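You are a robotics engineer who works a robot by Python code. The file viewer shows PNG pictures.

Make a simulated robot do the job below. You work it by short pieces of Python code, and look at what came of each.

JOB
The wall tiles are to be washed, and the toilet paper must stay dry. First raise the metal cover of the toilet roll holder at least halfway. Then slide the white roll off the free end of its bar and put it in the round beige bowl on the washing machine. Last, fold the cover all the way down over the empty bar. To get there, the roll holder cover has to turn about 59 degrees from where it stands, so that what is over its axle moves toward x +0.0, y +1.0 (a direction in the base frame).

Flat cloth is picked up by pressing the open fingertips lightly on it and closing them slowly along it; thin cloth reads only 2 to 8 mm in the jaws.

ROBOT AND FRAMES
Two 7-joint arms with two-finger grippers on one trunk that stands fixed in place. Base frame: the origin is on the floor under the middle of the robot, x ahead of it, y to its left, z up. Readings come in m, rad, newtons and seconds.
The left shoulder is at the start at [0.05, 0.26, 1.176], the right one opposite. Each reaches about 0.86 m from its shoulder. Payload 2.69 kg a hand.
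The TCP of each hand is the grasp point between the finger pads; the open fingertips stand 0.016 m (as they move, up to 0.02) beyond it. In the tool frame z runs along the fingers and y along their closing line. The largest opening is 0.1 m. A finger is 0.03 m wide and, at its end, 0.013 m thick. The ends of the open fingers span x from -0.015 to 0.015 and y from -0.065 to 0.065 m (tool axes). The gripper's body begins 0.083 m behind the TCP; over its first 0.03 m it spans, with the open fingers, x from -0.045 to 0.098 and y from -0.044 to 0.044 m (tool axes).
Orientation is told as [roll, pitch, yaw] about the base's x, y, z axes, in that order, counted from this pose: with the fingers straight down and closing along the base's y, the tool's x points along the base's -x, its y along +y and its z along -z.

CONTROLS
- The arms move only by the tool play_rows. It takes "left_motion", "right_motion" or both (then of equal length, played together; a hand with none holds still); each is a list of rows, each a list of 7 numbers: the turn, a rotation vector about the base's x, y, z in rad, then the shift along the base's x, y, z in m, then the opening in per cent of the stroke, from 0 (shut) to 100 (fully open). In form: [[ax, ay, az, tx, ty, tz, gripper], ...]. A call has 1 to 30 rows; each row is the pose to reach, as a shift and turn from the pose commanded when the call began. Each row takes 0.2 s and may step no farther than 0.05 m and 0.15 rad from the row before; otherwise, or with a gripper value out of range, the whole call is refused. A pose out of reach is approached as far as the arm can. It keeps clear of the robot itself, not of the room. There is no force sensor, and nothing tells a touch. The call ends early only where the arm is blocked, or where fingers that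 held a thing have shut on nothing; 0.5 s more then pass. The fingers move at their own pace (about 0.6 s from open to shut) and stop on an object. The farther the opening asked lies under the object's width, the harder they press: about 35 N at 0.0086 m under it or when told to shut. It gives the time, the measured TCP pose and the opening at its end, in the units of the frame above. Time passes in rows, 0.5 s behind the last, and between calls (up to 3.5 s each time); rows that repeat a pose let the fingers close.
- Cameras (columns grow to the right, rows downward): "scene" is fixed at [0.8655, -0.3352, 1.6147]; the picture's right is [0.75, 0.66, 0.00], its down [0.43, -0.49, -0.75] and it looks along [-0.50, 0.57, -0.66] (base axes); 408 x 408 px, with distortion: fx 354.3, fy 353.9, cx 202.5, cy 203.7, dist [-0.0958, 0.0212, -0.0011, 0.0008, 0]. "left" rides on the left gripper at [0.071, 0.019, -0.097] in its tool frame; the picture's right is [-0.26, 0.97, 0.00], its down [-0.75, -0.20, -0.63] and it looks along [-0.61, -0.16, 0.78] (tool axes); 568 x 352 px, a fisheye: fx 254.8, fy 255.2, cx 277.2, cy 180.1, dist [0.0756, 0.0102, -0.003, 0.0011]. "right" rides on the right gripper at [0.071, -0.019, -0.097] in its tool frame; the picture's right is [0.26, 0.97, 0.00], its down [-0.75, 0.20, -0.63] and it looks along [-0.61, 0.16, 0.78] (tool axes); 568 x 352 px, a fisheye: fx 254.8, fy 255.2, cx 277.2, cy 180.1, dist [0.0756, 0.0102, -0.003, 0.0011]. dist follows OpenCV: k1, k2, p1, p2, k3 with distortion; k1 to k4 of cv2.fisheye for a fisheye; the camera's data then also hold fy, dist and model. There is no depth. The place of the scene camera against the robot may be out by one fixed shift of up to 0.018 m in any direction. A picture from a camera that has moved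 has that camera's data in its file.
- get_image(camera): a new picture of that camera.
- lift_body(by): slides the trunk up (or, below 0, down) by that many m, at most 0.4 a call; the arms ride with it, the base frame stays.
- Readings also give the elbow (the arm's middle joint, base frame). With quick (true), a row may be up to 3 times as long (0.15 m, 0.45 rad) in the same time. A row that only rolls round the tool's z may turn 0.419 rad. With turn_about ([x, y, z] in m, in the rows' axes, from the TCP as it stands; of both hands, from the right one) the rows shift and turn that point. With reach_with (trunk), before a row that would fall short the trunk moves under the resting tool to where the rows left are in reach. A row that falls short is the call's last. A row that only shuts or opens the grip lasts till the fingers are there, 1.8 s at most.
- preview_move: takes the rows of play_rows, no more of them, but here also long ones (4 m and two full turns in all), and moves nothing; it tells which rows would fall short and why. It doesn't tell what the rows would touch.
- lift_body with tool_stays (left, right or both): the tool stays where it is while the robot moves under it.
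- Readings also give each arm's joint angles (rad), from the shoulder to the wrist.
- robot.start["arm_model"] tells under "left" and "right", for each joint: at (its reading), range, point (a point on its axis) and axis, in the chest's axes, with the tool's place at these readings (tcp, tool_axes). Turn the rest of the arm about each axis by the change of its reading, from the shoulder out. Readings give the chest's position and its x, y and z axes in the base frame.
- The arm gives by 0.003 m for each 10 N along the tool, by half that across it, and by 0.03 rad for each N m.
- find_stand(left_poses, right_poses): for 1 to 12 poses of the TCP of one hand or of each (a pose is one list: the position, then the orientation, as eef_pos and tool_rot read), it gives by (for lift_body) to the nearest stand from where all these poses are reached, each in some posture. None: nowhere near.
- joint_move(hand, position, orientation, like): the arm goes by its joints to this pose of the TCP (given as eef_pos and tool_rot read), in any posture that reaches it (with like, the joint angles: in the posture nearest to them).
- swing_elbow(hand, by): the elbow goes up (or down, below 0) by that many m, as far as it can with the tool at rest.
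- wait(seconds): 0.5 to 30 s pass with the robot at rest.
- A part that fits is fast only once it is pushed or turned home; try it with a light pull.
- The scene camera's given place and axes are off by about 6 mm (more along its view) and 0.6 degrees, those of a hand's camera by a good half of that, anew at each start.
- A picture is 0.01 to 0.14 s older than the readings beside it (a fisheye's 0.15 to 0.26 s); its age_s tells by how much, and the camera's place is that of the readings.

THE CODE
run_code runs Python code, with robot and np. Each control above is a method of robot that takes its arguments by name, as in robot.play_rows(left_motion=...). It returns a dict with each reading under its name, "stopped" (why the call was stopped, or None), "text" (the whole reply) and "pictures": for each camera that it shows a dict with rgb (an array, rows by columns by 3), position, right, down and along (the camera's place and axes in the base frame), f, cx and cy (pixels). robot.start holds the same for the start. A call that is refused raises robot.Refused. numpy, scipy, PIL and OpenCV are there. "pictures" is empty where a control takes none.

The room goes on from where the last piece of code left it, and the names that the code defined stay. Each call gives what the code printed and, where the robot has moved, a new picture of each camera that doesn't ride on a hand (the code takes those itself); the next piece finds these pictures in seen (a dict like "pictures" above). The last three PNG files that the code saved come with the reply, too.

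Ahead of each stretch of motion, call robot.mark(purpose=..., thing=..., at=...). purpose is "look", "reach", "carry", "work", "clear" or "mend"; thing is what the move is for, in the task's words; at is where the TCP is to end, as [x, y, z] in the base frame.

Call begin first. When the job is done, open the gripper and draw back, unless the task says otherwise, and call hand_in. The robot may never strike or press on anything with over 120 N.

Request:
begin()

```text
The code runs in /workdir/runs/start0.
clock: 0.0
left_eef_pos: [0.2476, 0.285, 1.2218]
left_tool_rot: [-0.001, 0.001, 0.001]
left_gripper_width: 0.1002
left_joint angles: [0.213, 2.255, 0.525, 2.239, -0.583, 1.628, -2.323]
left_elbow: [0.0211, 0.5084, 1.3918]
right_eef_pos: [0.3071, 0.0026, 1.221]
right_tool_rot: [0.0, 0.002, 0.001]
right_gripper_width: 0.1
right_joint angles: [2.122, 0.211, -1.342, 1.765, -0.962, 1.766, -1.461]
right_elbow: [0.3242, -0.3106, 1.3539]
trunk travel left (down, up): [-0.234, 0.089]
chest position: [-0.0003, 0.0001, 1.1761]
chest axes: [[1.0, 0.0, 0.0], [0.0, 1.0, 0.0], [0.0, 0.0, 1.0]]
at 0 s; pictures: scene
```

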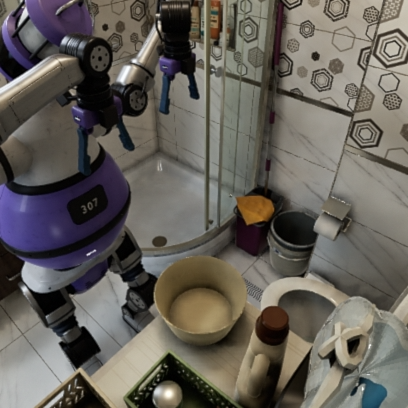

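```python
from PIL import Image
import cv2
print(robot.start.keys())
print(robot.start['text'])
print(robot.start['arm_model'])
def save(p,name,scale=2,crop=None):
    im=Image.fromarray(np.asarray(p['rgb']).astype(np.uint8))
    if crop: im=im.crop(crop)
    im=im.resize((int(im.width*scale),int(im.height*scale)),Image.LANCZOS)
    im.save(name)
P={}
for c in ['scene','left','right']:
    r=robot.get_image(camera=c)
    P[c]=r['pictures'][c]
    print({k:v for k,v in P[c].items() if k!='rgb'})
    save(P[c],c+'.png',2.5 if c=='scene' else 2)
```

```text
dict_keys(['stopped', 'text', 'clock', 'left_eef_pos', 'left_tool_rot', 'left_gripper_width', 'left_joint angles', 'left_elbow', 'right_eef_pos', 'right_tool_rot', 'right_gripper_width', 'right_joint angles', 'right_elbow', 'trunk travel left (down, up)', 'chest position', 'chest axes', 'pictures', 'arm_model'])
clock: 0.0
left_eef_pos: [0.2476, 0.285, 1.2218]
left_tool_rot: [-0.001, 0.001, 0.001]
left_gripper_width: 0.1002
left_joint angles: [0.213, 2.255, 0.525, 2.239, -0.583, 1.628, -2.323]
left_elbow: [0.0211, 0.5084, 1.3918]
right_eef_pos: [0.3071, 0.0026, 1.221]
right_tool_rot: [0.0, 0.002, 0.001]
right_gripper_width: 0.1
right_joint angles: [2.122, 0.211, -1.342, 1.765, -0.962, 1.766, -1.461]
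right_elbow: [0.3242, -0.3106, 1.3539]
trunk travel left (down, up): [-0.234, 0.089]
chest position: [-0.0003, 0.0001, 1.1761]
chest axes: [[1.0, 0.0, 0.0], [0.0, 1.0, 0.0], [0.0, 0.0, 1.0]]
{'left': {'at': [0.21293, 2.25531, 0.52465, 2.23856, -0.58277, 1.62926, -2.32356], 'range': [[-1.15192, 2.96706], [-0.40143, 2.56563], [-2.56563, 2.56563], [0.03491, 2.51327], [-2.86234, 2.86234], [-2.00713, 2.00713], [-3.00197, 3.00197]], 'point': [[0.05, 0.1914, 0.0], [0.05, 0.26, 0.0], [0.0368, 0.3367, 0.0612], [0.0212, 0.5093, 0.2152], [0.0985, 0.443, 0.2379], [0.247, 0.2845, 0.2506], [0.247, 0.2844, 0.1956]], 'axis': [[0.0, -1.0, 0.0], [0.9774, 0.0, 0.2113], [0.1336, -0.7747, -0.6181], [0.6312, 0.5473, -0.5495], [-0.6826, 0.7284, -0.0586], [0.7297, 0.6838, -0.0002], [0.0, 0.0003, 1.0]], 'slides': [False, False, False, False, False, False, False], 'tcp': [0.247, 0.2844, 0.0456], 'tool_axes': [[-1.0, -0.0001, 0.0], [-0.0001, 1.0, -0.0003], [0.0, -0.0003, -1.0]]}, 'right': {'at': [2.12284, 0.21066, -1.34233, 1.76523, -0.96237, 1.76592, -1.46119], 'range': [[-1.15192, 2.96706], [-0.40143, 2.56563], [-2.56563, 2.56563], [0.03491, 2.51327], [-2.86234, 2.86234], [-2.00713, 2.00713], [-3.00197, 3.00197]], 'point': [[0.05, -0.1914, 0.0], [0.05, -0.26, 0.0], [0.1324, -0.2807, 0.0508], [0.3259, -0.3099, 0.1752], [0.3314, -0.2105, 0.2064], [0.3081, 0.0016, 0.2488], [0.3081, 0.0017, 0.1938]], 'axis': [[0.0, -1.0, 0.0], [0.5245, 0.0, -0.8514], [0.8326, -0.2091, 0.5129], [-0.5511, -0.2215, 0.8045], [-0.1073, 0.9749, 0.1949], [-0.994, -0.1093, -0.0005], [0.0004, 0.0011, -1.0]], 'slides': [False, False, False, False, False, False, False], 'tcp': [0.3082, 0.0018, 0.0438], 'tool_axes': [[-1.0, 0.0001, -0.0004], [0.0001, 1.0, 0.0011], [0.0004, 0.0011, -1.0]]}}
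{'position': array([ 0.8655, -0.3352,  1.6147]), 'right': array([0.7514, 0.6599, 0.    ]), 'down': array([ 0.4336, -0.4937, -0.7538]), 'along': array([-0.4974,  0.5664, -0.6571]), 'f': 354.3, 'cx': 202.5, 'cy': 203.7, 'fy': 353.9, 'dist': array([-0.0958,  0.0212, -0.0011,  0.0008,  0.    ]), 'model': 'radial', 'age_s': 0.042}
{'position': array([0.1748, 0.3028, 1.3199]), 'right': array([ 2.563e-01,  9.666e-01, -6.000e-04]), 'down': array([ 0.7505, -0.1986,  0.6304]), 'along': array([ 0.6092, -0.162 , -0.7763]), 'f': 254.8, 'cx': 277.2, 'cy': 180.1, 'fy': 255.2, 'dist': array([ 0.0756,  0.0102, -0.003 ,  0.0011]), 'model': 'fisheye', 'age_s': 0.189}
{'position': array([ 0.2371, -0.0163,  1.3173]), 'right': array([-0.2578,  0.9662,  0.0017]), 'down': array([0.7499, 0.199 , 0.6308]), 'along': array([ 0.6092,  0.1639, -0.7759]), 'f': 254.8, 'cx': 277.2, 'cy': 180.1, 'fy': 255.2, 'dist': array([ 0.0756,  0.0102, -0.003 ,  0.0011]), 'model': 'fisheye', 'age_s': 0.241}
at 0 s; pictures: scene.png, left.png, right.png
```

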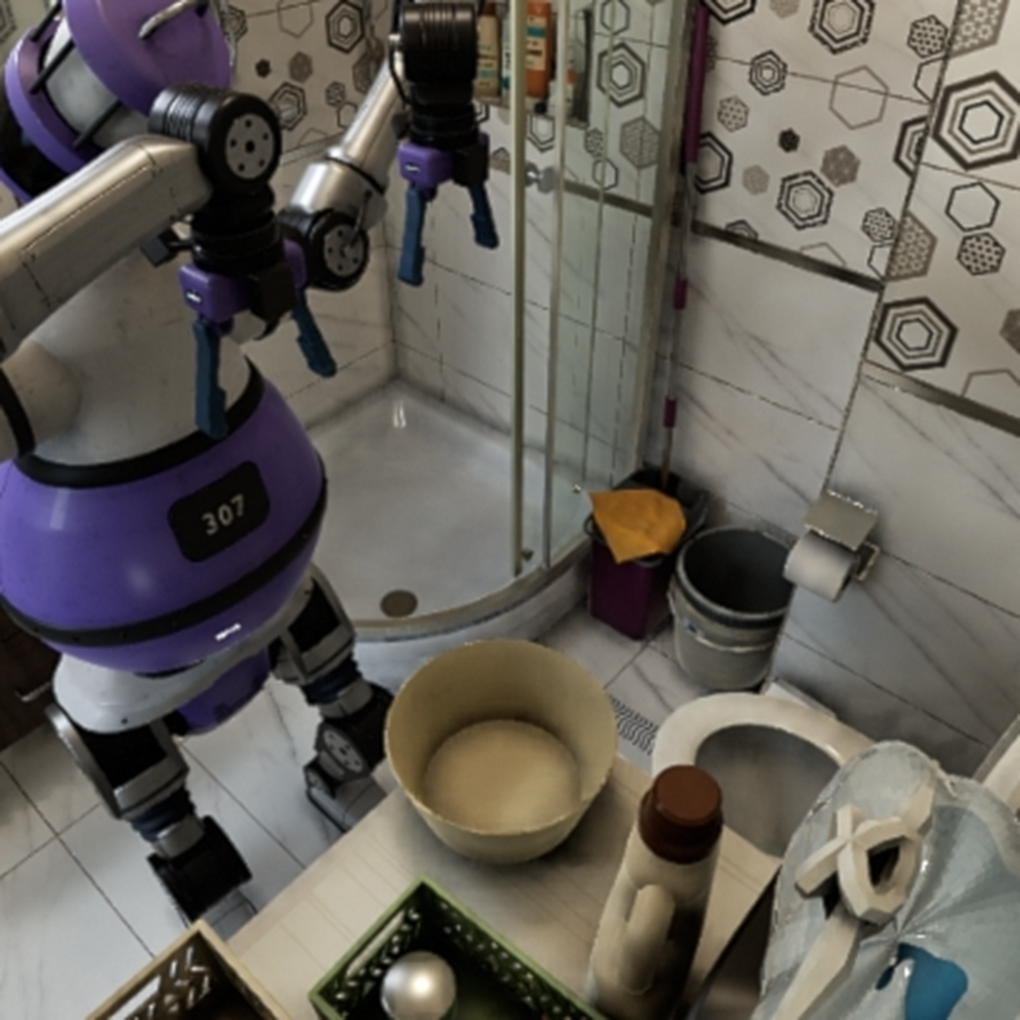

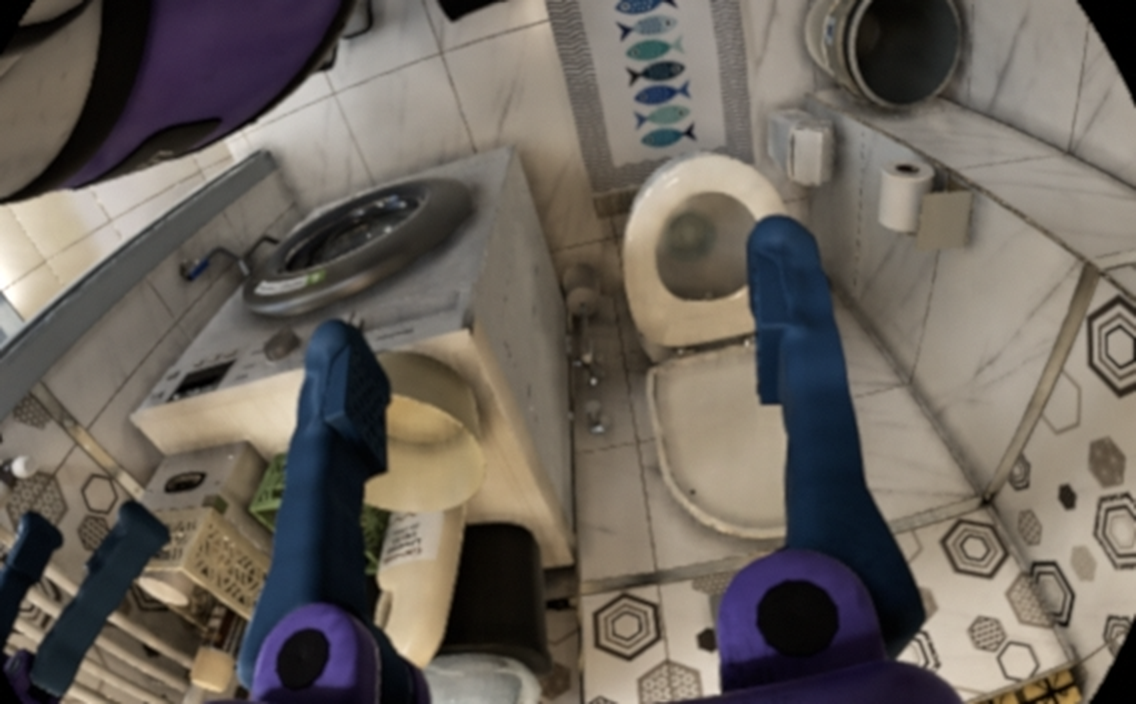

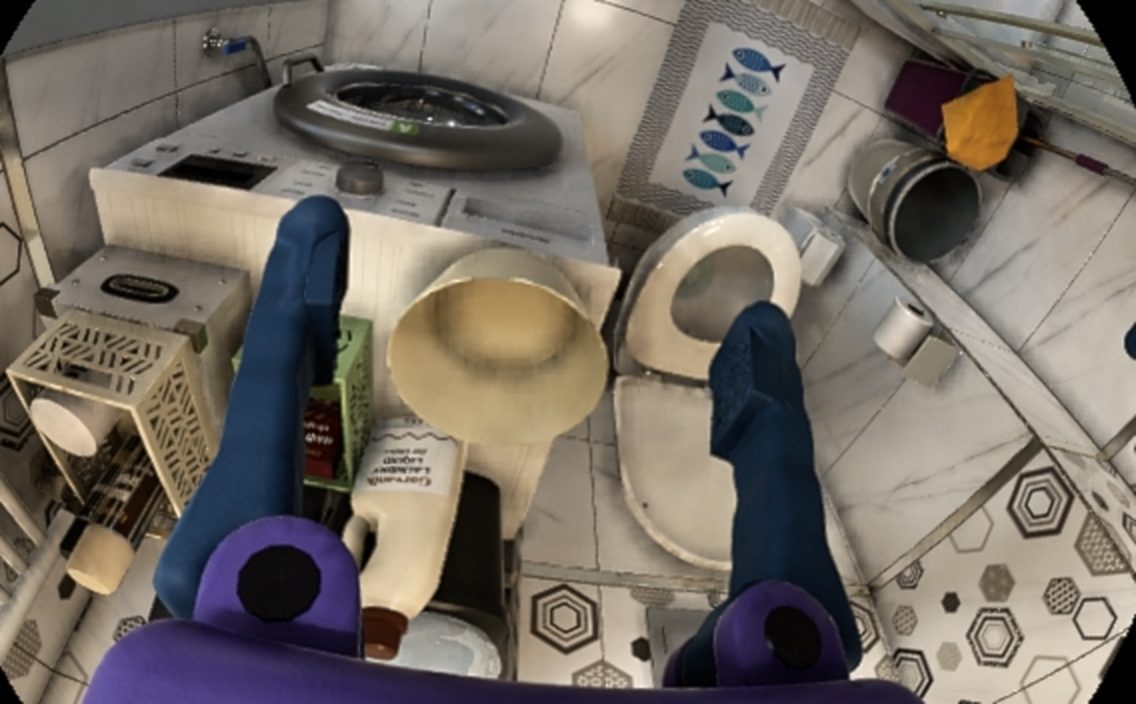

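```python
save(P['scene'],'a.png',12,(300,180,370,250))
save(P['left'],'b.png',12,(425,65,505,140))
save(P['right'],'c.png',12,(420,135,500,210))
```

```text
at 0 s; pictures: a.png, b.png, c.png
```

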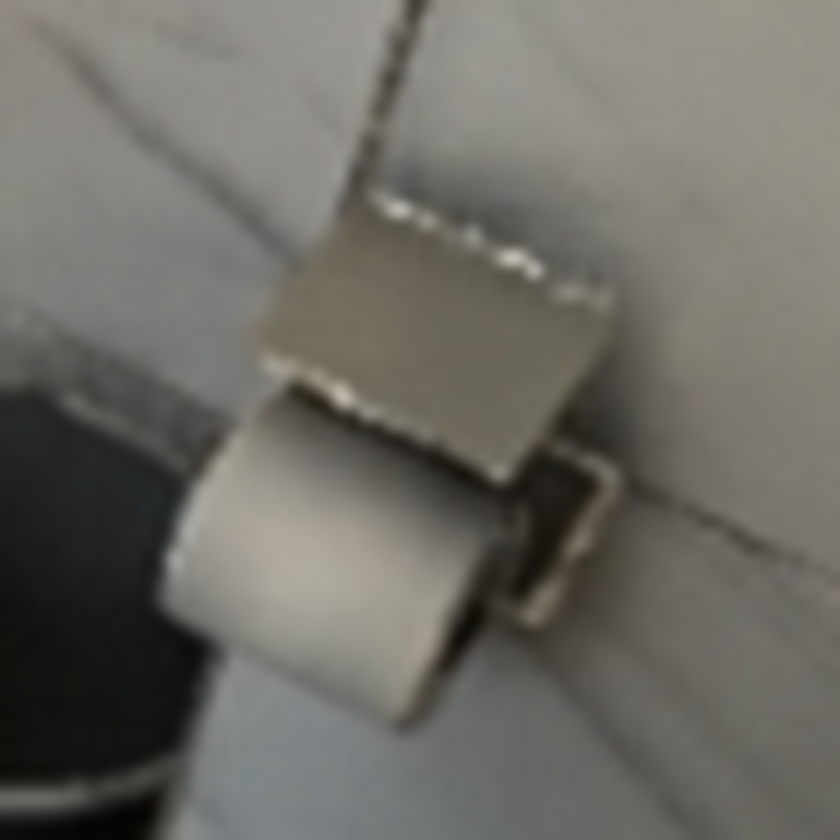

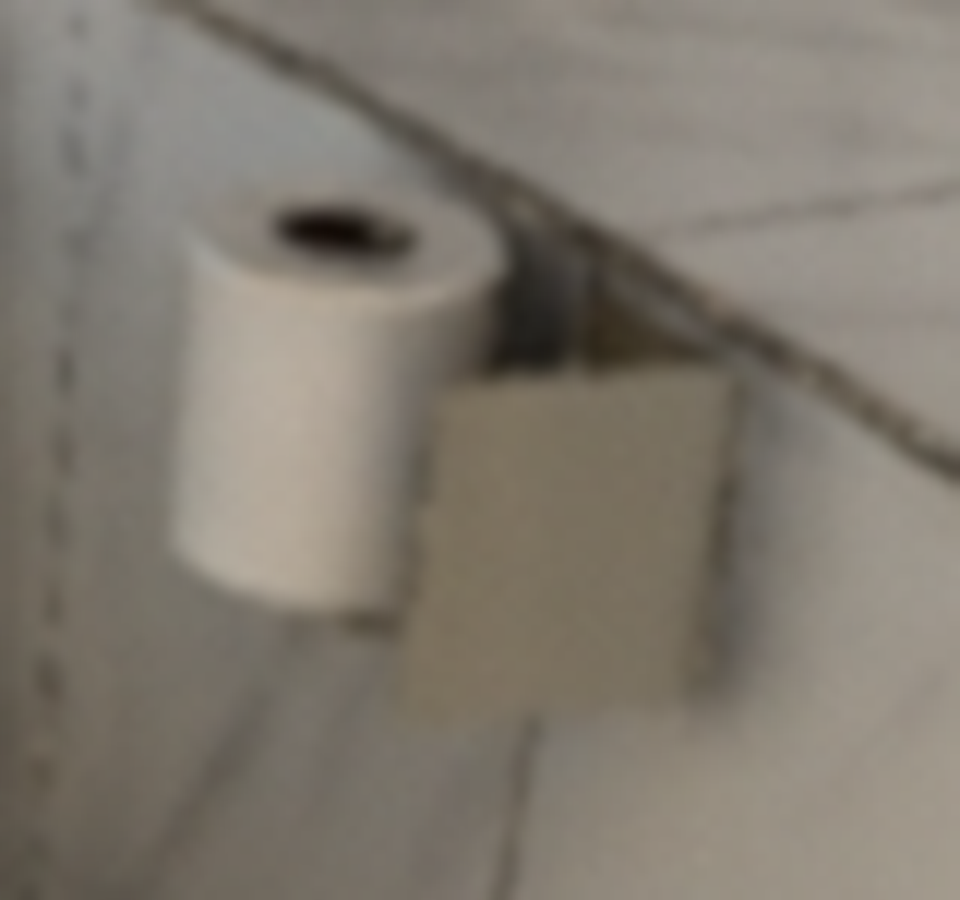

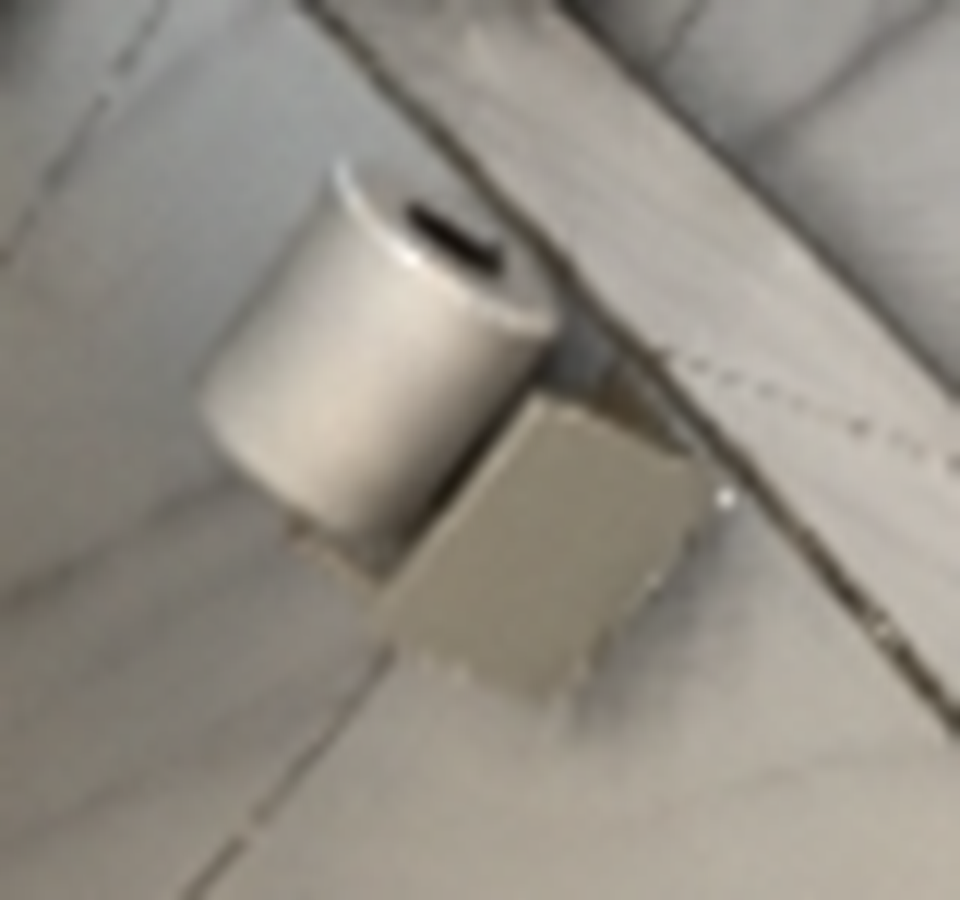

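```python
from scipy.spatial.transform import Rotation as R
from scipy.optimize import least_squares
def K(p): return np.array([[p['f'],0,p['cx']],[0,p.get('fy',p['f']),p['cy']],[0,0,1]],float)
def Rc(p): return np.array([p['right'],p['down'],p['along']],float)
def ray(p,uv):
    uv=np.array(uv,float).reshape(1,1,2)
    if p['model']=='fisheye': n=cv2.fisheye.undistortPoints(uv,K(p),np.array(p['dist'],float)).ravel()
    else: n=cv2.undistortPoints(uv,K(p),np.array(p['dist'],float)).ravel()
    d=Rc(p).T@np.array([n[0],n[1],1]); return np.array(p['position'],float),d/np.linalg.norm(d)
def proj(p,X):
    X=np.atleast_2d(np.array(X,float)); c=(X-p['position'])@Rc(p).T
    if p['model']=='fisheye':
        r=np.hypot(c[:,0],c[:,1]); th=np.arctan2(r,c[:,2]); k=p['dist']
        td=th*(1+k[0]*th**2+k[1]*th**4+k[2]*th**6+k[3]*th**8)
        return np.c_[p['f']*td*c[:,0]/r+p['cx'],p['fy']*td*c[:,1]/r+p['cy']]
    return cv2.projectPoints(c,np.zeros(3),np.zeros(3),K(p),np.array(p['dist'],float))[0].reshape(-1,2)
def tri(obs):
    A=np.zeros((3,3));b=np.zeros(3)
    for p,uv in obs:
        o,d=ray(p,uv);M=np.eye(3)-np.outer(d,d);A+=M;b+=M@o
    X=np.linalg.solve(A,b)
    return X,[np.round(proj(p,X)[0]-uv,1) for p,uv in obs]
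def cp(o,uv,s=12): return np.array(o)+np.array(uv)/s-0.5
def hit(p,uv,ax,v):
    o,d=ray(p,uv);return o+d*(v-o[ax])/d[ax]
np.set_printoptions(precision=4,suppress=True)
oS,oL,oR=(300,180),(425,65),(420,135)
pts={'h-':((362,195),(738,368),(722,470)),'h+':((618,298),(692,700),(555,705)),'f-':((255,355),(442,385),(535,392)),'f+':((505,478),(398,718),(365,622))}
for k,(a,b,c) in pts.items():
    print(k,tri([(P['scene'],cp(oS,a)),(P['left'],cp(oL,b)),(P['right'],cp(oR,c))]), tri([(P['left'],cp(oL,b)),(P['right'],cp(oR,c))])[0])
print('hole',tri([(P['left'],cp(oL,(343,232))),(P['right'],cp(oR,(455,240)))]))
```

```text
h- (array([0.5204, 0.8699, 0.6692]), [array([0. , 0.3]), array([-0.9, -1.2]), array([0.6, 1.2])]) [0.5255 0.8802 0.6589]
h+ (array([0.6152, 0.8679, 0.6771]), [array([0.1, 0.4]), array([-0.8, -0.7]), array([0.7, 0.8])]) [0.6228 0.8799 0.6654]
f- (array([0.5237, 0.791 , 0.6496]), [array([0.1, 0.2]), array([-0.6, -0.8]), array([0.4, 0.8])]) [0.5274 0.7975 0.6423]
f+ (array([0.6178, 0.7862, 0.6548]), [array([0.2, 0. ]), array([-0.7, -0.9]), array([0.3, 0.7])]) [0.6216 0.7918 0.6492]
hole (array([0.5225, 0.8247, 0.5508]), [array([-0.3, -0.7]), array([-0.1,  0.6])])
at 0 s; pictures: none, as the robot has not moved
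```

```python
from PIL import ImageDraw
def overlay(p,curves,name,crop=None,scale=8):
    im=Image.fromarray(np.asarray(p['rgb']).astype(np.uint8))
    if crop is None: crop=(0,0,im.width,im.height)
    im=im.crop(crop); im=im.resize((int(im.width*scale),int(im.height*scale)),Image.LANCZOS)
    d=ImageDraw.Draw(im)
    for c,col in curves:
        uv=(proj(p,c)+0.5-np.array(crop[:2]))*scale
        d.line([tuple(x) for x in uv],fill=col,width=1)
    if name: im.save(name)
    return im
def circx(x,y,z,r):
    t=np.linspace(0,2*np.pi,73);return np.c_[np.full(73,x),y+r*np.cos(t),z+r*np.sin(t)]
def circz(x,y,z,r):
    t=np.linspace(0,2*np.pi,361);return np.c_[x+r*np.cos(t),y+r*np.sin(t),np.full(361,z)]
def cdist(p,C,uvs):
    q=proj(p,C);out=[]
    a=q[:-1];b=q[1:];ab=b-a
    for uv in uvs:
        t=np.clip(((uv-a)*ab).sum(1)/((ab*ab).sum(1)+1e-12),0,1)
        out.append(np.min(np.linalg.norm(a+ab*t[:,None]-uv,axis=1)))
    return out
e0={'left':[cp(oL,u) for u in [(192,235),(260,285),(370,305),(470,290),(505,255),(430,195),(320,180),(230,195)]],
    'right':[cp(oR,u) for u in [(338,165),(360,210),(410,258),(480,305),(550,325)]],
    'scene':[cp(oS,u) for u in [(160,590),(178,530),(215,460),(270,400)]]}
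e1={'left':[cp(oL,u) for u in [(175,545),(230,590),(320,612)]],
    'right':[cp(oR,u) for u in [(200,405),(235,465),(300,520),(360,555)]],
    'scene':[cp(oS,u) for u in [(405,728),(420,670),(450,600),(490,535)]]}
def f(v):
    x0,x1,y,z,r=v;o=[]
    for c in e0:
        o+=cdist(P[c],circx(x0,y,z,r),e0[c]);o+=cdist(P[c],circx(x1,y,z,r),e1[c])
    return o
s=least_squares(f,[0.52,0.61,0.82,0.56,0.045]);print(s.x,np.round(s.fun,1))
x0,x1,y,z,r=s.x
cur=[(circx(x0,y,z,r),'red'),(circx(x1,y,z,r),'lime'),(circx(x0,y,z,0.02),'red')]
ims=[overlay(P[c],cur,None,(o[0],o[1],o[0]+75,o[1]+75),7) for c,o in zip(['scene','left','right'],[oS,oL,oR])]
Image.fromarray(np.hstack([np.array(i) for i in ims])).save('a.png')
# bowl
rim={'scene':[np.array(u)/2.5-0.5 for u in [(386,735),(420,668),(500,640),(580,668),(617,735),(585,805),(505,835),(420,805)]],
 'right':[np.array(u)/2-0.5 for u in [(388,350),(430,292),(500,277),(570,303),(607,360),(575,425),(500,444),(420,415)]],
 'left':[np.array(u)/2-0.5 for u in [(400,395),(460,422),(485,465),(460,503),(410,513)]]}
def f2(v):
    o=[]
    for c in rim:o+=cdist(P[c],circz(*v),rim[c])
    return o
s2=least_squares(f2,[0.5,0.08,0.95,0.1]);print(s2.x,np.round(s2.fun,1))
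print('washer corner',tri([(P['left'],np.array((470,330))/2-.5),(P['right'],np.array((620,268))/2-.5)]))
save(P['scene'],'b.png',8,(145,245,265,360))
save(P['right'],'c.png',7,(180,110,320,235))
```

```text
[0.5206 0.6148 0.8174 0.5623 0.046 ] [0.9 0.3 0.7 0.5 0.  0.  0.2 0.7 0.7 0.1 0.4 1.5 0.1 0.2 0.4 1.4 0.1 0.1
 0.2 0.4 0.2 0.2 0.1 0.6 0.2 0.  0.3 0.4]
[0.5543 0.0109 0.9505 0.104 ] [0.5 0.2 0.2 1.1 0.4 0.1 0.2 0.6 0.4 0.1 0.6 0.3 0.7 0.1 1.3 0.9 1.  0.2
 0.4 1.3 2. ]
washer corner (array([0.4749, 0.119 , 0.8415]), [array([-0.7, -1.7]), array([-0.1,  2. ])])
at 0 s; pictures: a.png, b.png, c.png
```

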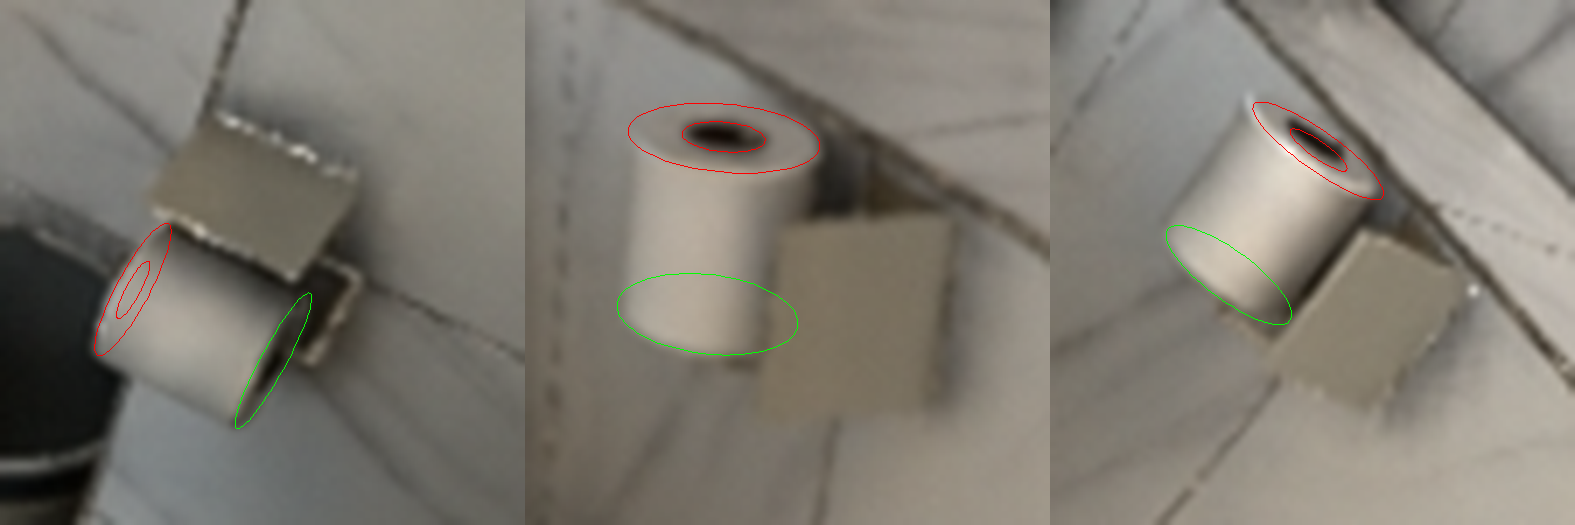

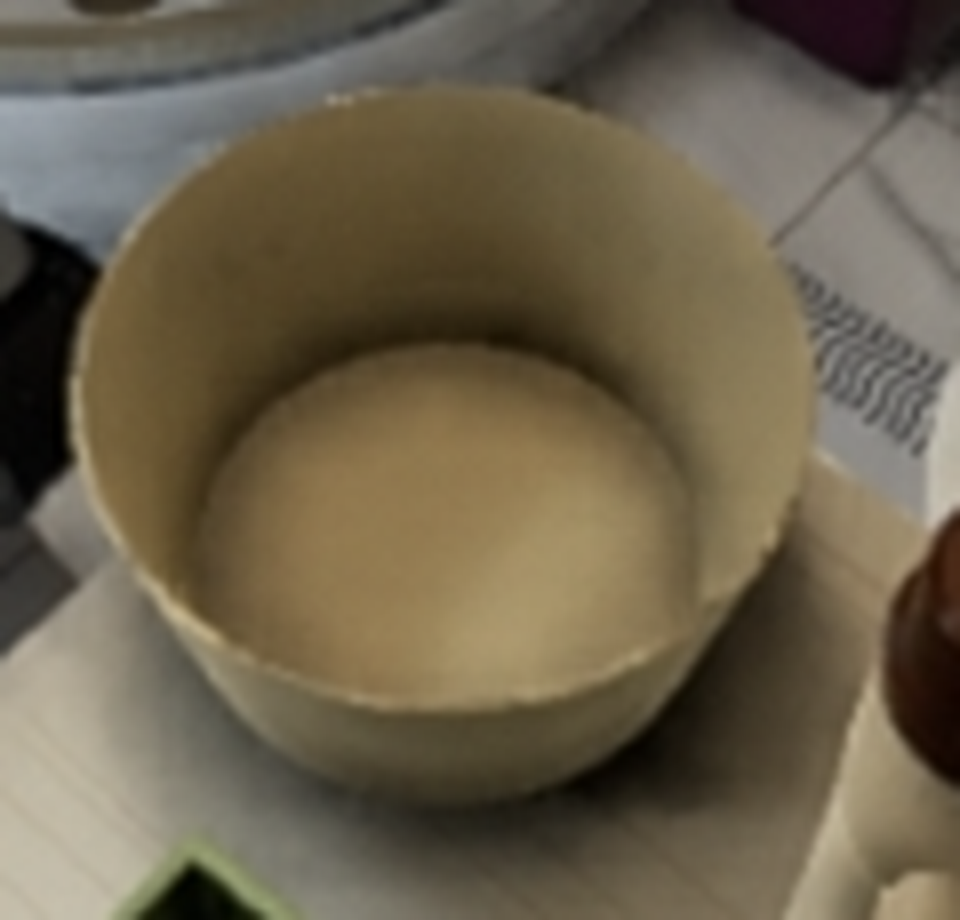

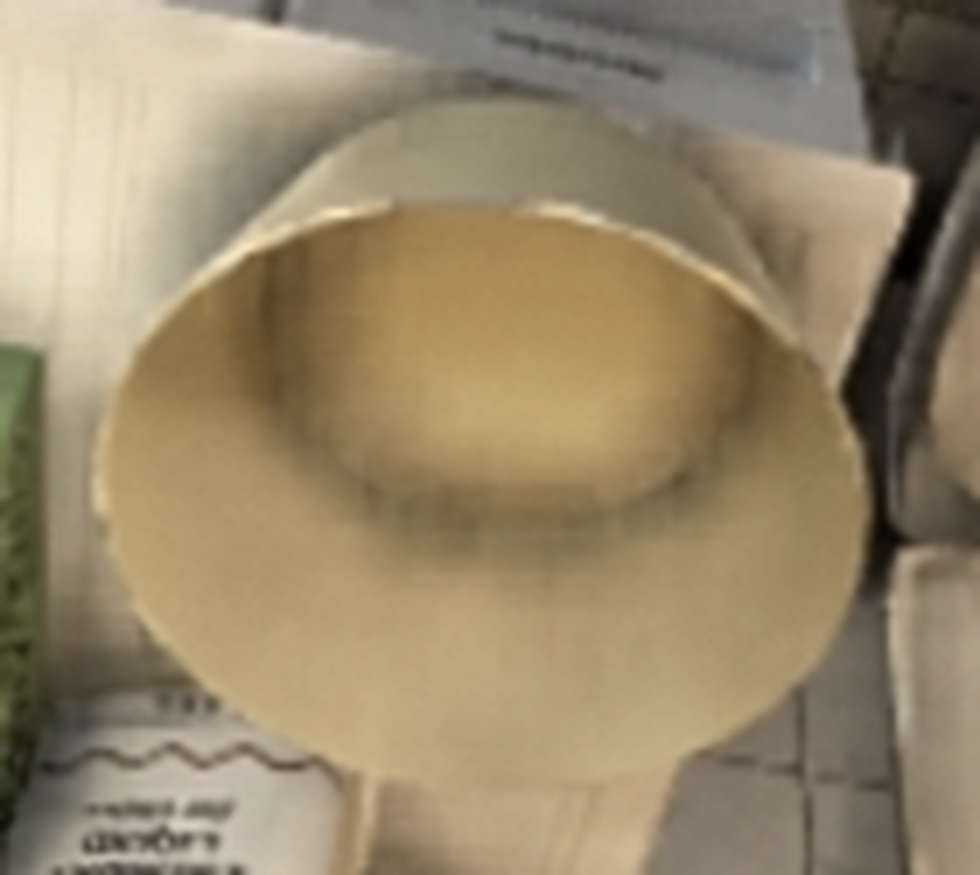

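```python
bot={'scene':[cp((145,245),u,8) for u in [(195,560),(230,450),(320,370),(440,342),(570,365),(670,460),(698,560)]],
'right':[cp((180,110),u,7) for u in [(268,300),(300,410),(400,490),(540,520),(680,480),(750,370)]]}
def f3(v):
    o=[]
    for c in bot:o+=cdist(P[c],circz(*v),bot[c])
    return o
s3=least_squares(f3,[0.55,0.01,0.85,0.08]);print('bowl floor',s3.x,np.round(s3.fun,1))
S=lambda u:(P['scene'],np.array(u)/2.5-.5);L=lambda u:(P['left'],np.array(u)/2-.5);Rr=lambda u:(P['right'],np.array(u)/2-.5)
print('cap',tri([S((686,795)),Rr((382,648))]))
print('toilet front',tri([L((705,155)),Rr((745,210))]))
print('bar corner',tri([(P['scene'],cp(oS,(535,620))),(P['left'],cp(oL,(335,620))),(P['right'],cp(oR,(295,530)))]))
print('arm at wall',hit(P['scene'],cp(oS,(612,478)),0,0.635),hit(P['scene'],cp(oS,(555,445)),1,0.868))
for u in [(958,5),(905,210),(862,370),(830,485),(790,610),(770,680)]: print('wall corner',hit(*S(u),1,0.88))
print('corner',tri([S((866,362)),L((1095,268)),Rr((1040,440))]))
print('bucket',tri([S((740,570)),L((905,45)),Rr((935,208))]))
AM=robot.start['arm_model']['left']
q0=np.array(AM['at']);rng=np.array(AM['range']);PT=np.array(AM['point']);AX=np.array(AM['axis']);AX/=np.linalg.norm(AX,axis=1)[:,None]
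def fk(q,cz,full=False):
    Rm=np.eye(3);t=np.zeros(3);pts=[]
    for i in range(7):
        pts.append(Rm@PT[i]+t+[0,0,cz])
        Ri=R.from_rotvec(AX[i]*(q[i]-q0[i])).as_matrix()
        t=t+Rm@(PT[i]-Ri@PT[i]);Rm=Rm@Ri
    p=Rm@np.array(AM['tcp'])+t+[0,0,cz];T=Rm@np.array(AM['tool_axes']).T
    return (p,T,np.array(pts)) if full else (p,T)
print(np.linalg.norm(PT[3]-PT[1]),np.linalg.norm(PT[5]-PT[3]),np.linalg.norm(np.array(AM['tcp'])-PT[5]))
for e in [0.035,0.2,0.4,0.6,0.8,1.0]:
    q=q0.copy();q[3]=e;_,_,pp=fk(q,0,True);print(e,np.linalg.norm(pp[5]-pp[1]))
```

```text
bowl floor [0.5526 0.0129 0.8537 0.0767] [0.1 0.1 0.  0.2 0.4 0.2 0.1 0.3 0.2 0.5 0.2 0.7 0.2]
cap (array([ 0.7613, -0.0538,  1.1486]), [array([ 1.1, -1.1]), array([-0.9, -0.8])])
toilet front (array([0.5583, 0.5437, 0.1953]), [array([-0.8, -1.7]), array([-0.1,  1.7])])
bar corner (array([0.6354, 0.8201, 0.5735]), [array([ 0., -0.]), array([-0.2, -0.6]), array([-0.1,  0.5])])
arm at wall [0.635  0.8603 0.6123] [0.6114 0.868  0.608 ]
wall corner [0.5101 0.88   1.4111]
wall corner [0.5138 0.88   1.1559]
wall corner [0.5178 0.88   0.903 ]
wall corner [0.5216 0.88   0.6777]
wall corner [0.5194 0.88   0.3659]
wall corner [0.5237 0.88   0.1543]
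corner (array([0.5186, 0.8856, 0.9111]), [array([-0.3,  0.9]), array([-0.4, -1.2]), array([0.8, 1.6])])
bucket (array([0.3595, 0.9867, 0.2814]), [array([-0.7,  1.1]), array([-0.9, -2.1]), array([0.9, 2.7])])
0.3305918480543644 0.32058359284280286 0.20500002439024242
0.035 0.6505462795003717
0.2 0.65069220012343
0.4 0.6449384832446657
0.6 0.6327423405132168
0.8 0.6142257259333764
1.0 0.5895738092035528
at 0 s; pictures: none, as the robot has not moved
```

```python
save(P['scene'],'a.png',8,(50,70,150,185))
save(P['scene'],'b.png',8,(135,10,225,125))
save(P['right'],'c.png',3.5,(60,80,460,352))
T0=np.diag([-1.,1,-1])
def Tof(rot): return R.from_euler('xyz',rot).as_matrix()@T0
def rotof(T): return R.from_matrix(T@T0.T).as_euler('xyz')
def tool_hit(p,uv,pos,T,ax,v):
    o,d=ray(p,uv);o=T.T@(o-pos);d=T.T@d;return o+d*(v-o[ax])/d[ax]
pr=np.array(robot.start['right_eef_pos']);Tr=Tof(robot.start['right_tool_rot'])
```

```text
at 0 s; pictures: a.png, b.png, c.png
```

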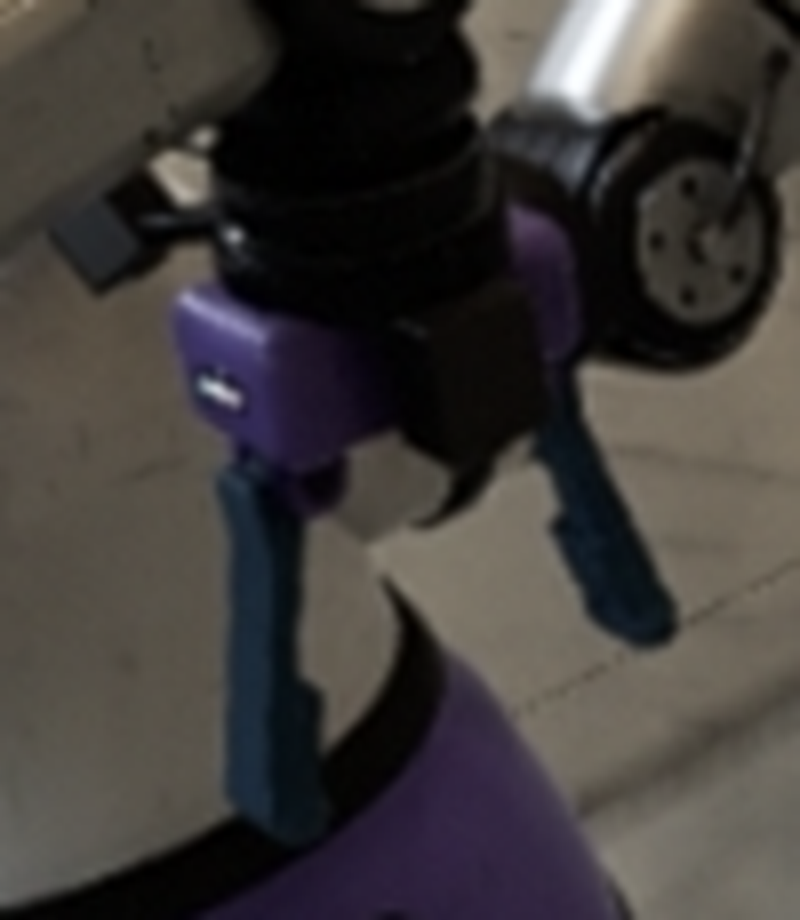

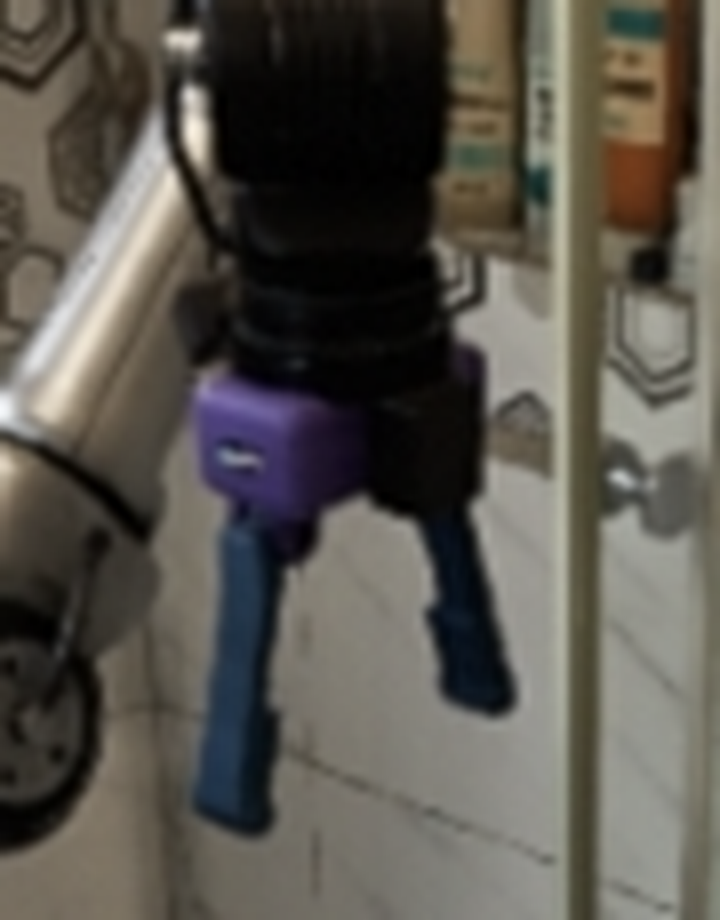

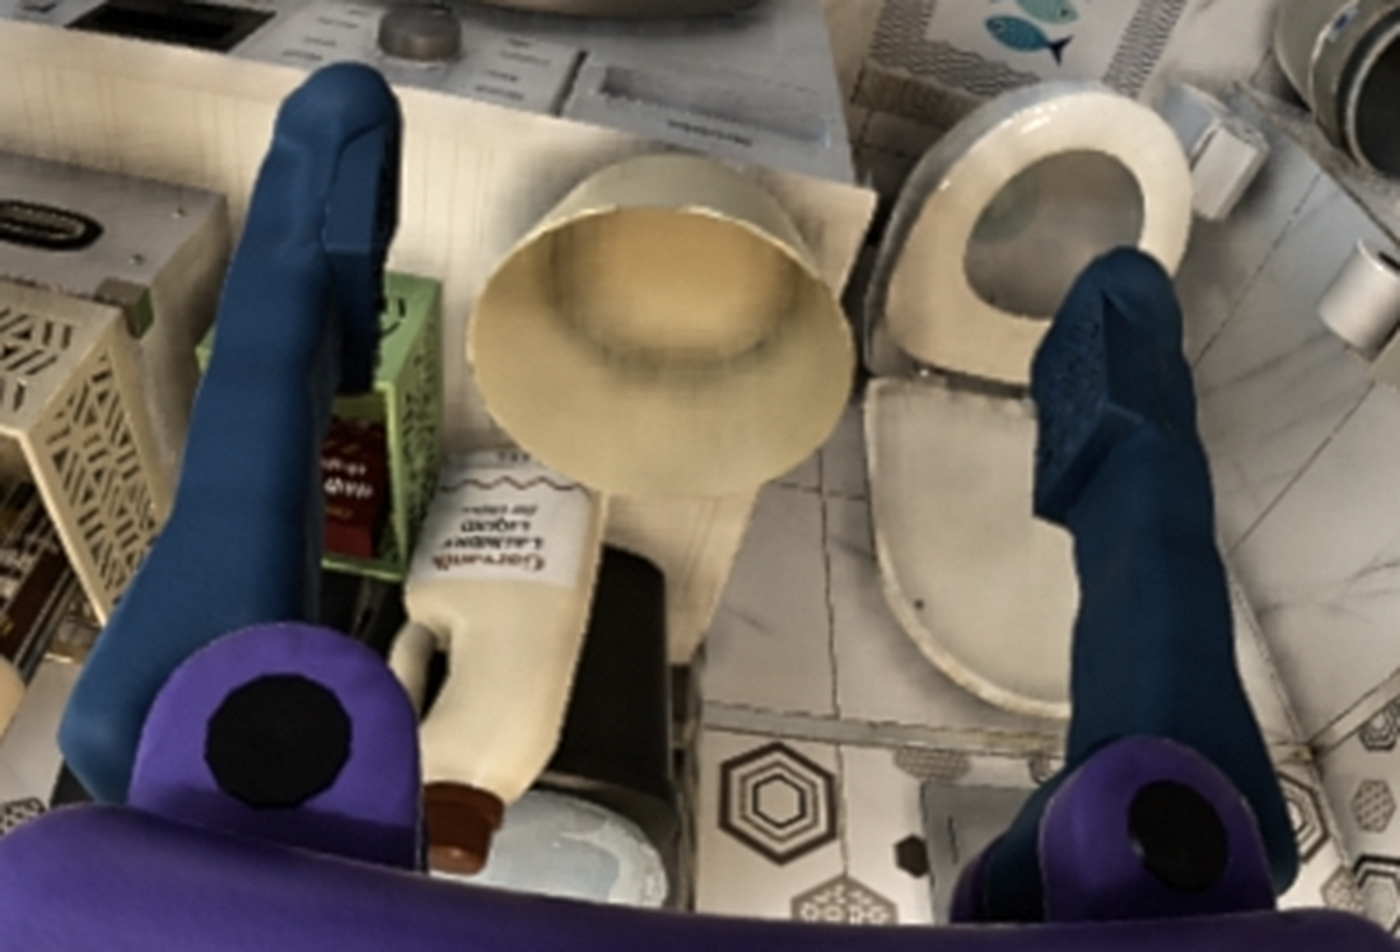

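```python
for nm,u,xv in [('pivL',(278,740),0.012),('pivR',(1178,835),0.012),('padL base near',(378,250),0.015),('padL tip near',(385,125),0.015),('padL base far',(370,390),-0.015),('padR base near',(1103,405),0.015),('padR tip near',(1103,290),0.015),('padR base far',(1035,513),-0.015),('padR tip far',(1033,370),-0.015),('tipL',(345,62),0.013),('tipR',(1125,247),0.013),('innerL',(325,330),0.008),('innerL2',(305,600),0.008),('outerL',(250,190),0.012),('outerL2',(175,510),0.008),('outerL3',(60,740),0.008)]:
    print(nm,tool_hit(P['right'],cp((60,80),u,3.5),pr,Tr,0,xv))
```

```text
pivL [ 0.012  -0.036  -0.0726]
pivR [ 0.012   0.0311 -0.0726]
padL base near [ 0.015  -0.0447 -0.0224]
padL tip near [ 0.015  -0.0532  0.0037]
padL base far [-0.015  -0.0495 -0.0128]
padR base near [ 0.015   0.0369 -0.023 ]
padR tip near [0.015  0.046  0.0034]
padR base far [-0.015   0.0456 -0.0125]
padR tip far [-0.015   0.0542  0.0226]
tipL [ 0.013  -0.0668  0.0238]
tipR [0.013  0.0583 0.0231]
innerL [ 0.008  -0.0486 -0.0282]
innerL2 [ 0.008  -0.039  -0.0593]
outerL [ 0.012  -0.0644 -0.012 ]
outerL2 [ 0.008  -0.0527 -0.0538]
outerL3 [ 0.008  -0.0524 -0.0753]
at 0 s; pictures: none, as the robot has not moved
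```

```python
def TT(phi,psi,yaw=0):
    phi,psi=np.radians([phi,psi]);a=np.array([0,np.cos(psi),-np.sin(psi)])
    z=np.sin(phi)*np.array([1,0,0])+np.cos(phi)*a;y=np.array([0,np.sin(psi),np.cos(psi)])
    return R.from_euler('z',yaw,degrees=True).as_matrix()@np.c_[np.cross(y,z),y,z]
def ik(p,T,cz,qi,w=0.003):
    def f(q):
        pp,TT_=fk(q,cz);return np.r_[pp-p,0.2*R.from_matrix(TT_@T.T).as_rotvec(),w*(q-qi)]
    s=least_squares(f,np.clip(qi,rng[:,0]+1e-3,rng[:,1]-1e-3),bounds=(rng[:,0],rng[:,1]));return s.x,np.linalg.norm(s.fun[:6])
sh=np.array([0.05,0.26,0.942])
for gx in [0.545,0.56]:
  for phi,psi in [(15,30),(20,25),(20,30),(25,25),(25,30),(30,20),(30,25),(30,30),(35,30)]:
    T=TT(phi,psi);p=np.array([gx,0.82,0.56])-0.012*T[:,2]
    r=robot.find_stand(left_poses=[list(p)+list(rotof(T))])
    print(gx,phi,psi,round(np.linalg.norm(p-0.205*T[:,2]-sh),3),r['text'].replace('\n',' | ')[:200])
T=TT(15,90,-40);p=np.array([0.545,0.02,0.91]);print(robot.find_stand(left_poses=[list(p)+list(rotof(T))])['text'],ik(p,T,0.942,q0))
```

```text
0.545 15 30 0.642 by: None
0.545 20 25 0.637 by: None
0.545 20 30 0.634 by: None
0.545 25 25 0.631 by: None
0.545 25 30 0.628 by: None
0.545 30 20 0.63 by: None
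0.545 30 25 0.627 by: None
0.545 30 30 0.625 by: None
0.545 35 30 0.623 by: None
0.56 15 30 0.653 by: None
0.56 20 25 0.647 by: None
0.56 20 30 0.644 by: None
0.56 25 25 0.64 by: None
0.56 25 30 0.638 by: None
0.56 30 20 0.64 by: None
0.56 30 25 0.636 by: None
0.56 30 30 0.634 by: None
0.56 35 30 0.632 by: None
by: 0.0 (array([-1.1519,  2.5656,  1.4662,  1.7306, -1.3355,  1.1655, -2.6806]), np.float64(0.06955463332755617))
at 0 s; pictures: scene
```

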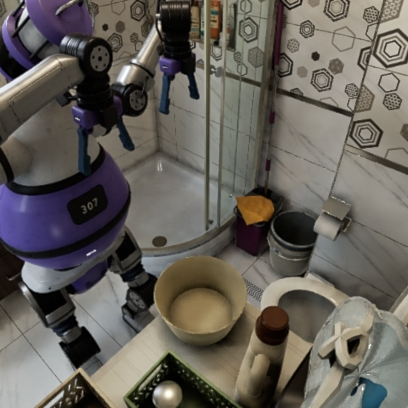

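```python
def fs(p,T): 
    r=robot.find_stand(left_poses=[[float(v) for v in list(p)+list(rotof(T))]]);return r.get('by')
T=TT(35,33);d=np.array([0.545,0.82,0.56])-sh;d/=np.linalg.norm(d)
for back in [0,0.02,0.04,0.06,0.08,0.1,0.15]:
    p=np.array([0.545,0.82,0.56])-back*d
    print(back,round(np.linalg.norm(p-0.205*T[:,2]-sh),3),fs(p,T),fs(p,T@np.diag([-1,-1,1])),ik(p,T,0.942,np.array([0.9,0.9,0,0.8,0,0,-1.]),1e-4))
print(robot.find_stand(left_poses=[[0.545,0.82,0.56]+list(rotof(T))]))
```

```text
0 0.634 None None (array([ 0.5526,  0.6635,  0.3194,  0.5769, -0.1238, -0.2956, -0.6949]), np.float64(1.0137855531979247e-07))
0.02 0.614 None None (array([ 0.4196,  0.6371,  0.3682,  0.7977, -0.0913, -0.4085, -0.6959]), np.float64(8.384652466648691e-08))
0.04 0.594 -0.2 -0.2 (array([ 0.3256,  0.6082,  0.4168,  0.9638, -0.0772, -0.493 , -0.7049]), np.float64(8.20214279563491e-08))
0.06 0.574 -0.2 -0.2 (array([ 0.2523,  0.5765,  0.4622,  1.1036, -0.069 , -0.5639, -0.7199]), np.float64(8.194338118011781e-08))
0.08 0.554 -0.2 -0.2 (array([ 0.1928,  0.5426,  0.5034,  1.227 , -0.0636, -0.6263, -0.7384]), np.float64(8.325831682867173e-08))
0.1 0.534 -0.2 -0.2 (array([ 0.1429,  0.5076,  0.5399,  1.3391, -0.0596, -0.683 , -0.758 ]), np.float64(8.433697085720693e-08))
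0.15 0.484 -0.2 -0.2 (array([ 0.046 ,  0.4196,  0.612 ,  1.5866, -0.0536, -0.8082, -0.8064]), np.float64(8.941125552811136e-08))
{'stopped': None, 'text': 'by: None', 'by': None, 'pictures': {}}
at 0 s; pictures: scene
```

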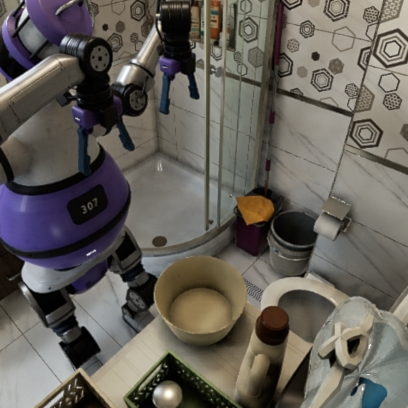

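```python
cmd_p=np.array(robot.start['left_eef_pos']);cmd_T=Tof(robot.start['left_tool_rot'])
def row(p,T,g): return [float(v) for v in np.r_[R.from_matrix(T@cmd_T.T).as_rotvec(),np.array(p)-cmd_p,g]]
up=np.array([0,0,0.234])
for gx,phi,psi in [(0.545,35,30),(0.545,25,28),(0.545,20,28),(0.56,20,28),(0.60,20,28)]:
    T=TT(phi,psi);p=np.array([gx,0.82,0.56])-0.012*T[:,2]
    r=robot.preview_move(left_motion=[row(p+up-0.08*T[:,2],T,100),row(p+up,T,100)])
    print(gx,phi,psi,round(np.linalg.norm(p-0.205*T[:,2]-sh),3),r['text'])
T=TT(25,28);p=np.array([0.545,0.82,0.56])-0.012*T[:,2]
print(robot.preview_move(left_motion=[row(p-0.08*T[:,2],T,100),row(p,T,100)])['text'])
```

```text
0.545 35 30 0.623 left hand would fall short: row 1, 2 (row 1: joint 5 at its end (1 is at the shoulder); short by 0.093 m and 0.175 rad; another posture of the arm reaches the last pose; with reach_with the robot looks for a place from which the rows are in reach)
0.545 25 28 0.629 every row is in reach
0.545 20 28 0.635 left hand would fall short: row 1, 2 (row 1: joint 1 at its end (1 is at the shoulder); short by 0.054 m and 0.105 rad; another posture of the arm reaches the last pose; with reach_with the robot looks for a place from which the rows are in reach)
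0.56 20 28 0.645 left hand would fall short: row 1, 2 (row 1: joint 1 at its end (1 is at the shoulder); short by 0.062 m and 0.105 rad; another posture of the arm reaches the last pose; with reach_with the robot looks for a place from which the rows are in reach)
0.6 20 28 0.673 left hand would fall short: row 1, 2 (row 1: joint 1 at its end (1 is at the shoulder); short by 0.083 m and 0.14 rad; the last pose is in reach with the trunk moved by -0.05 m; with reach_with the robot looks for a place from which the rows are in reach)
left hand would fall short: row 1, 2 (row 1: joint 1 at its end (1 is at the shoulder); short by 0.26 m and 0.384 rad; the last pose is in reach with the trunk moved by -0.2 m; with reach_with the robot looks for a place from which the rows are in reach)
at 0 s; pictures: scene
```

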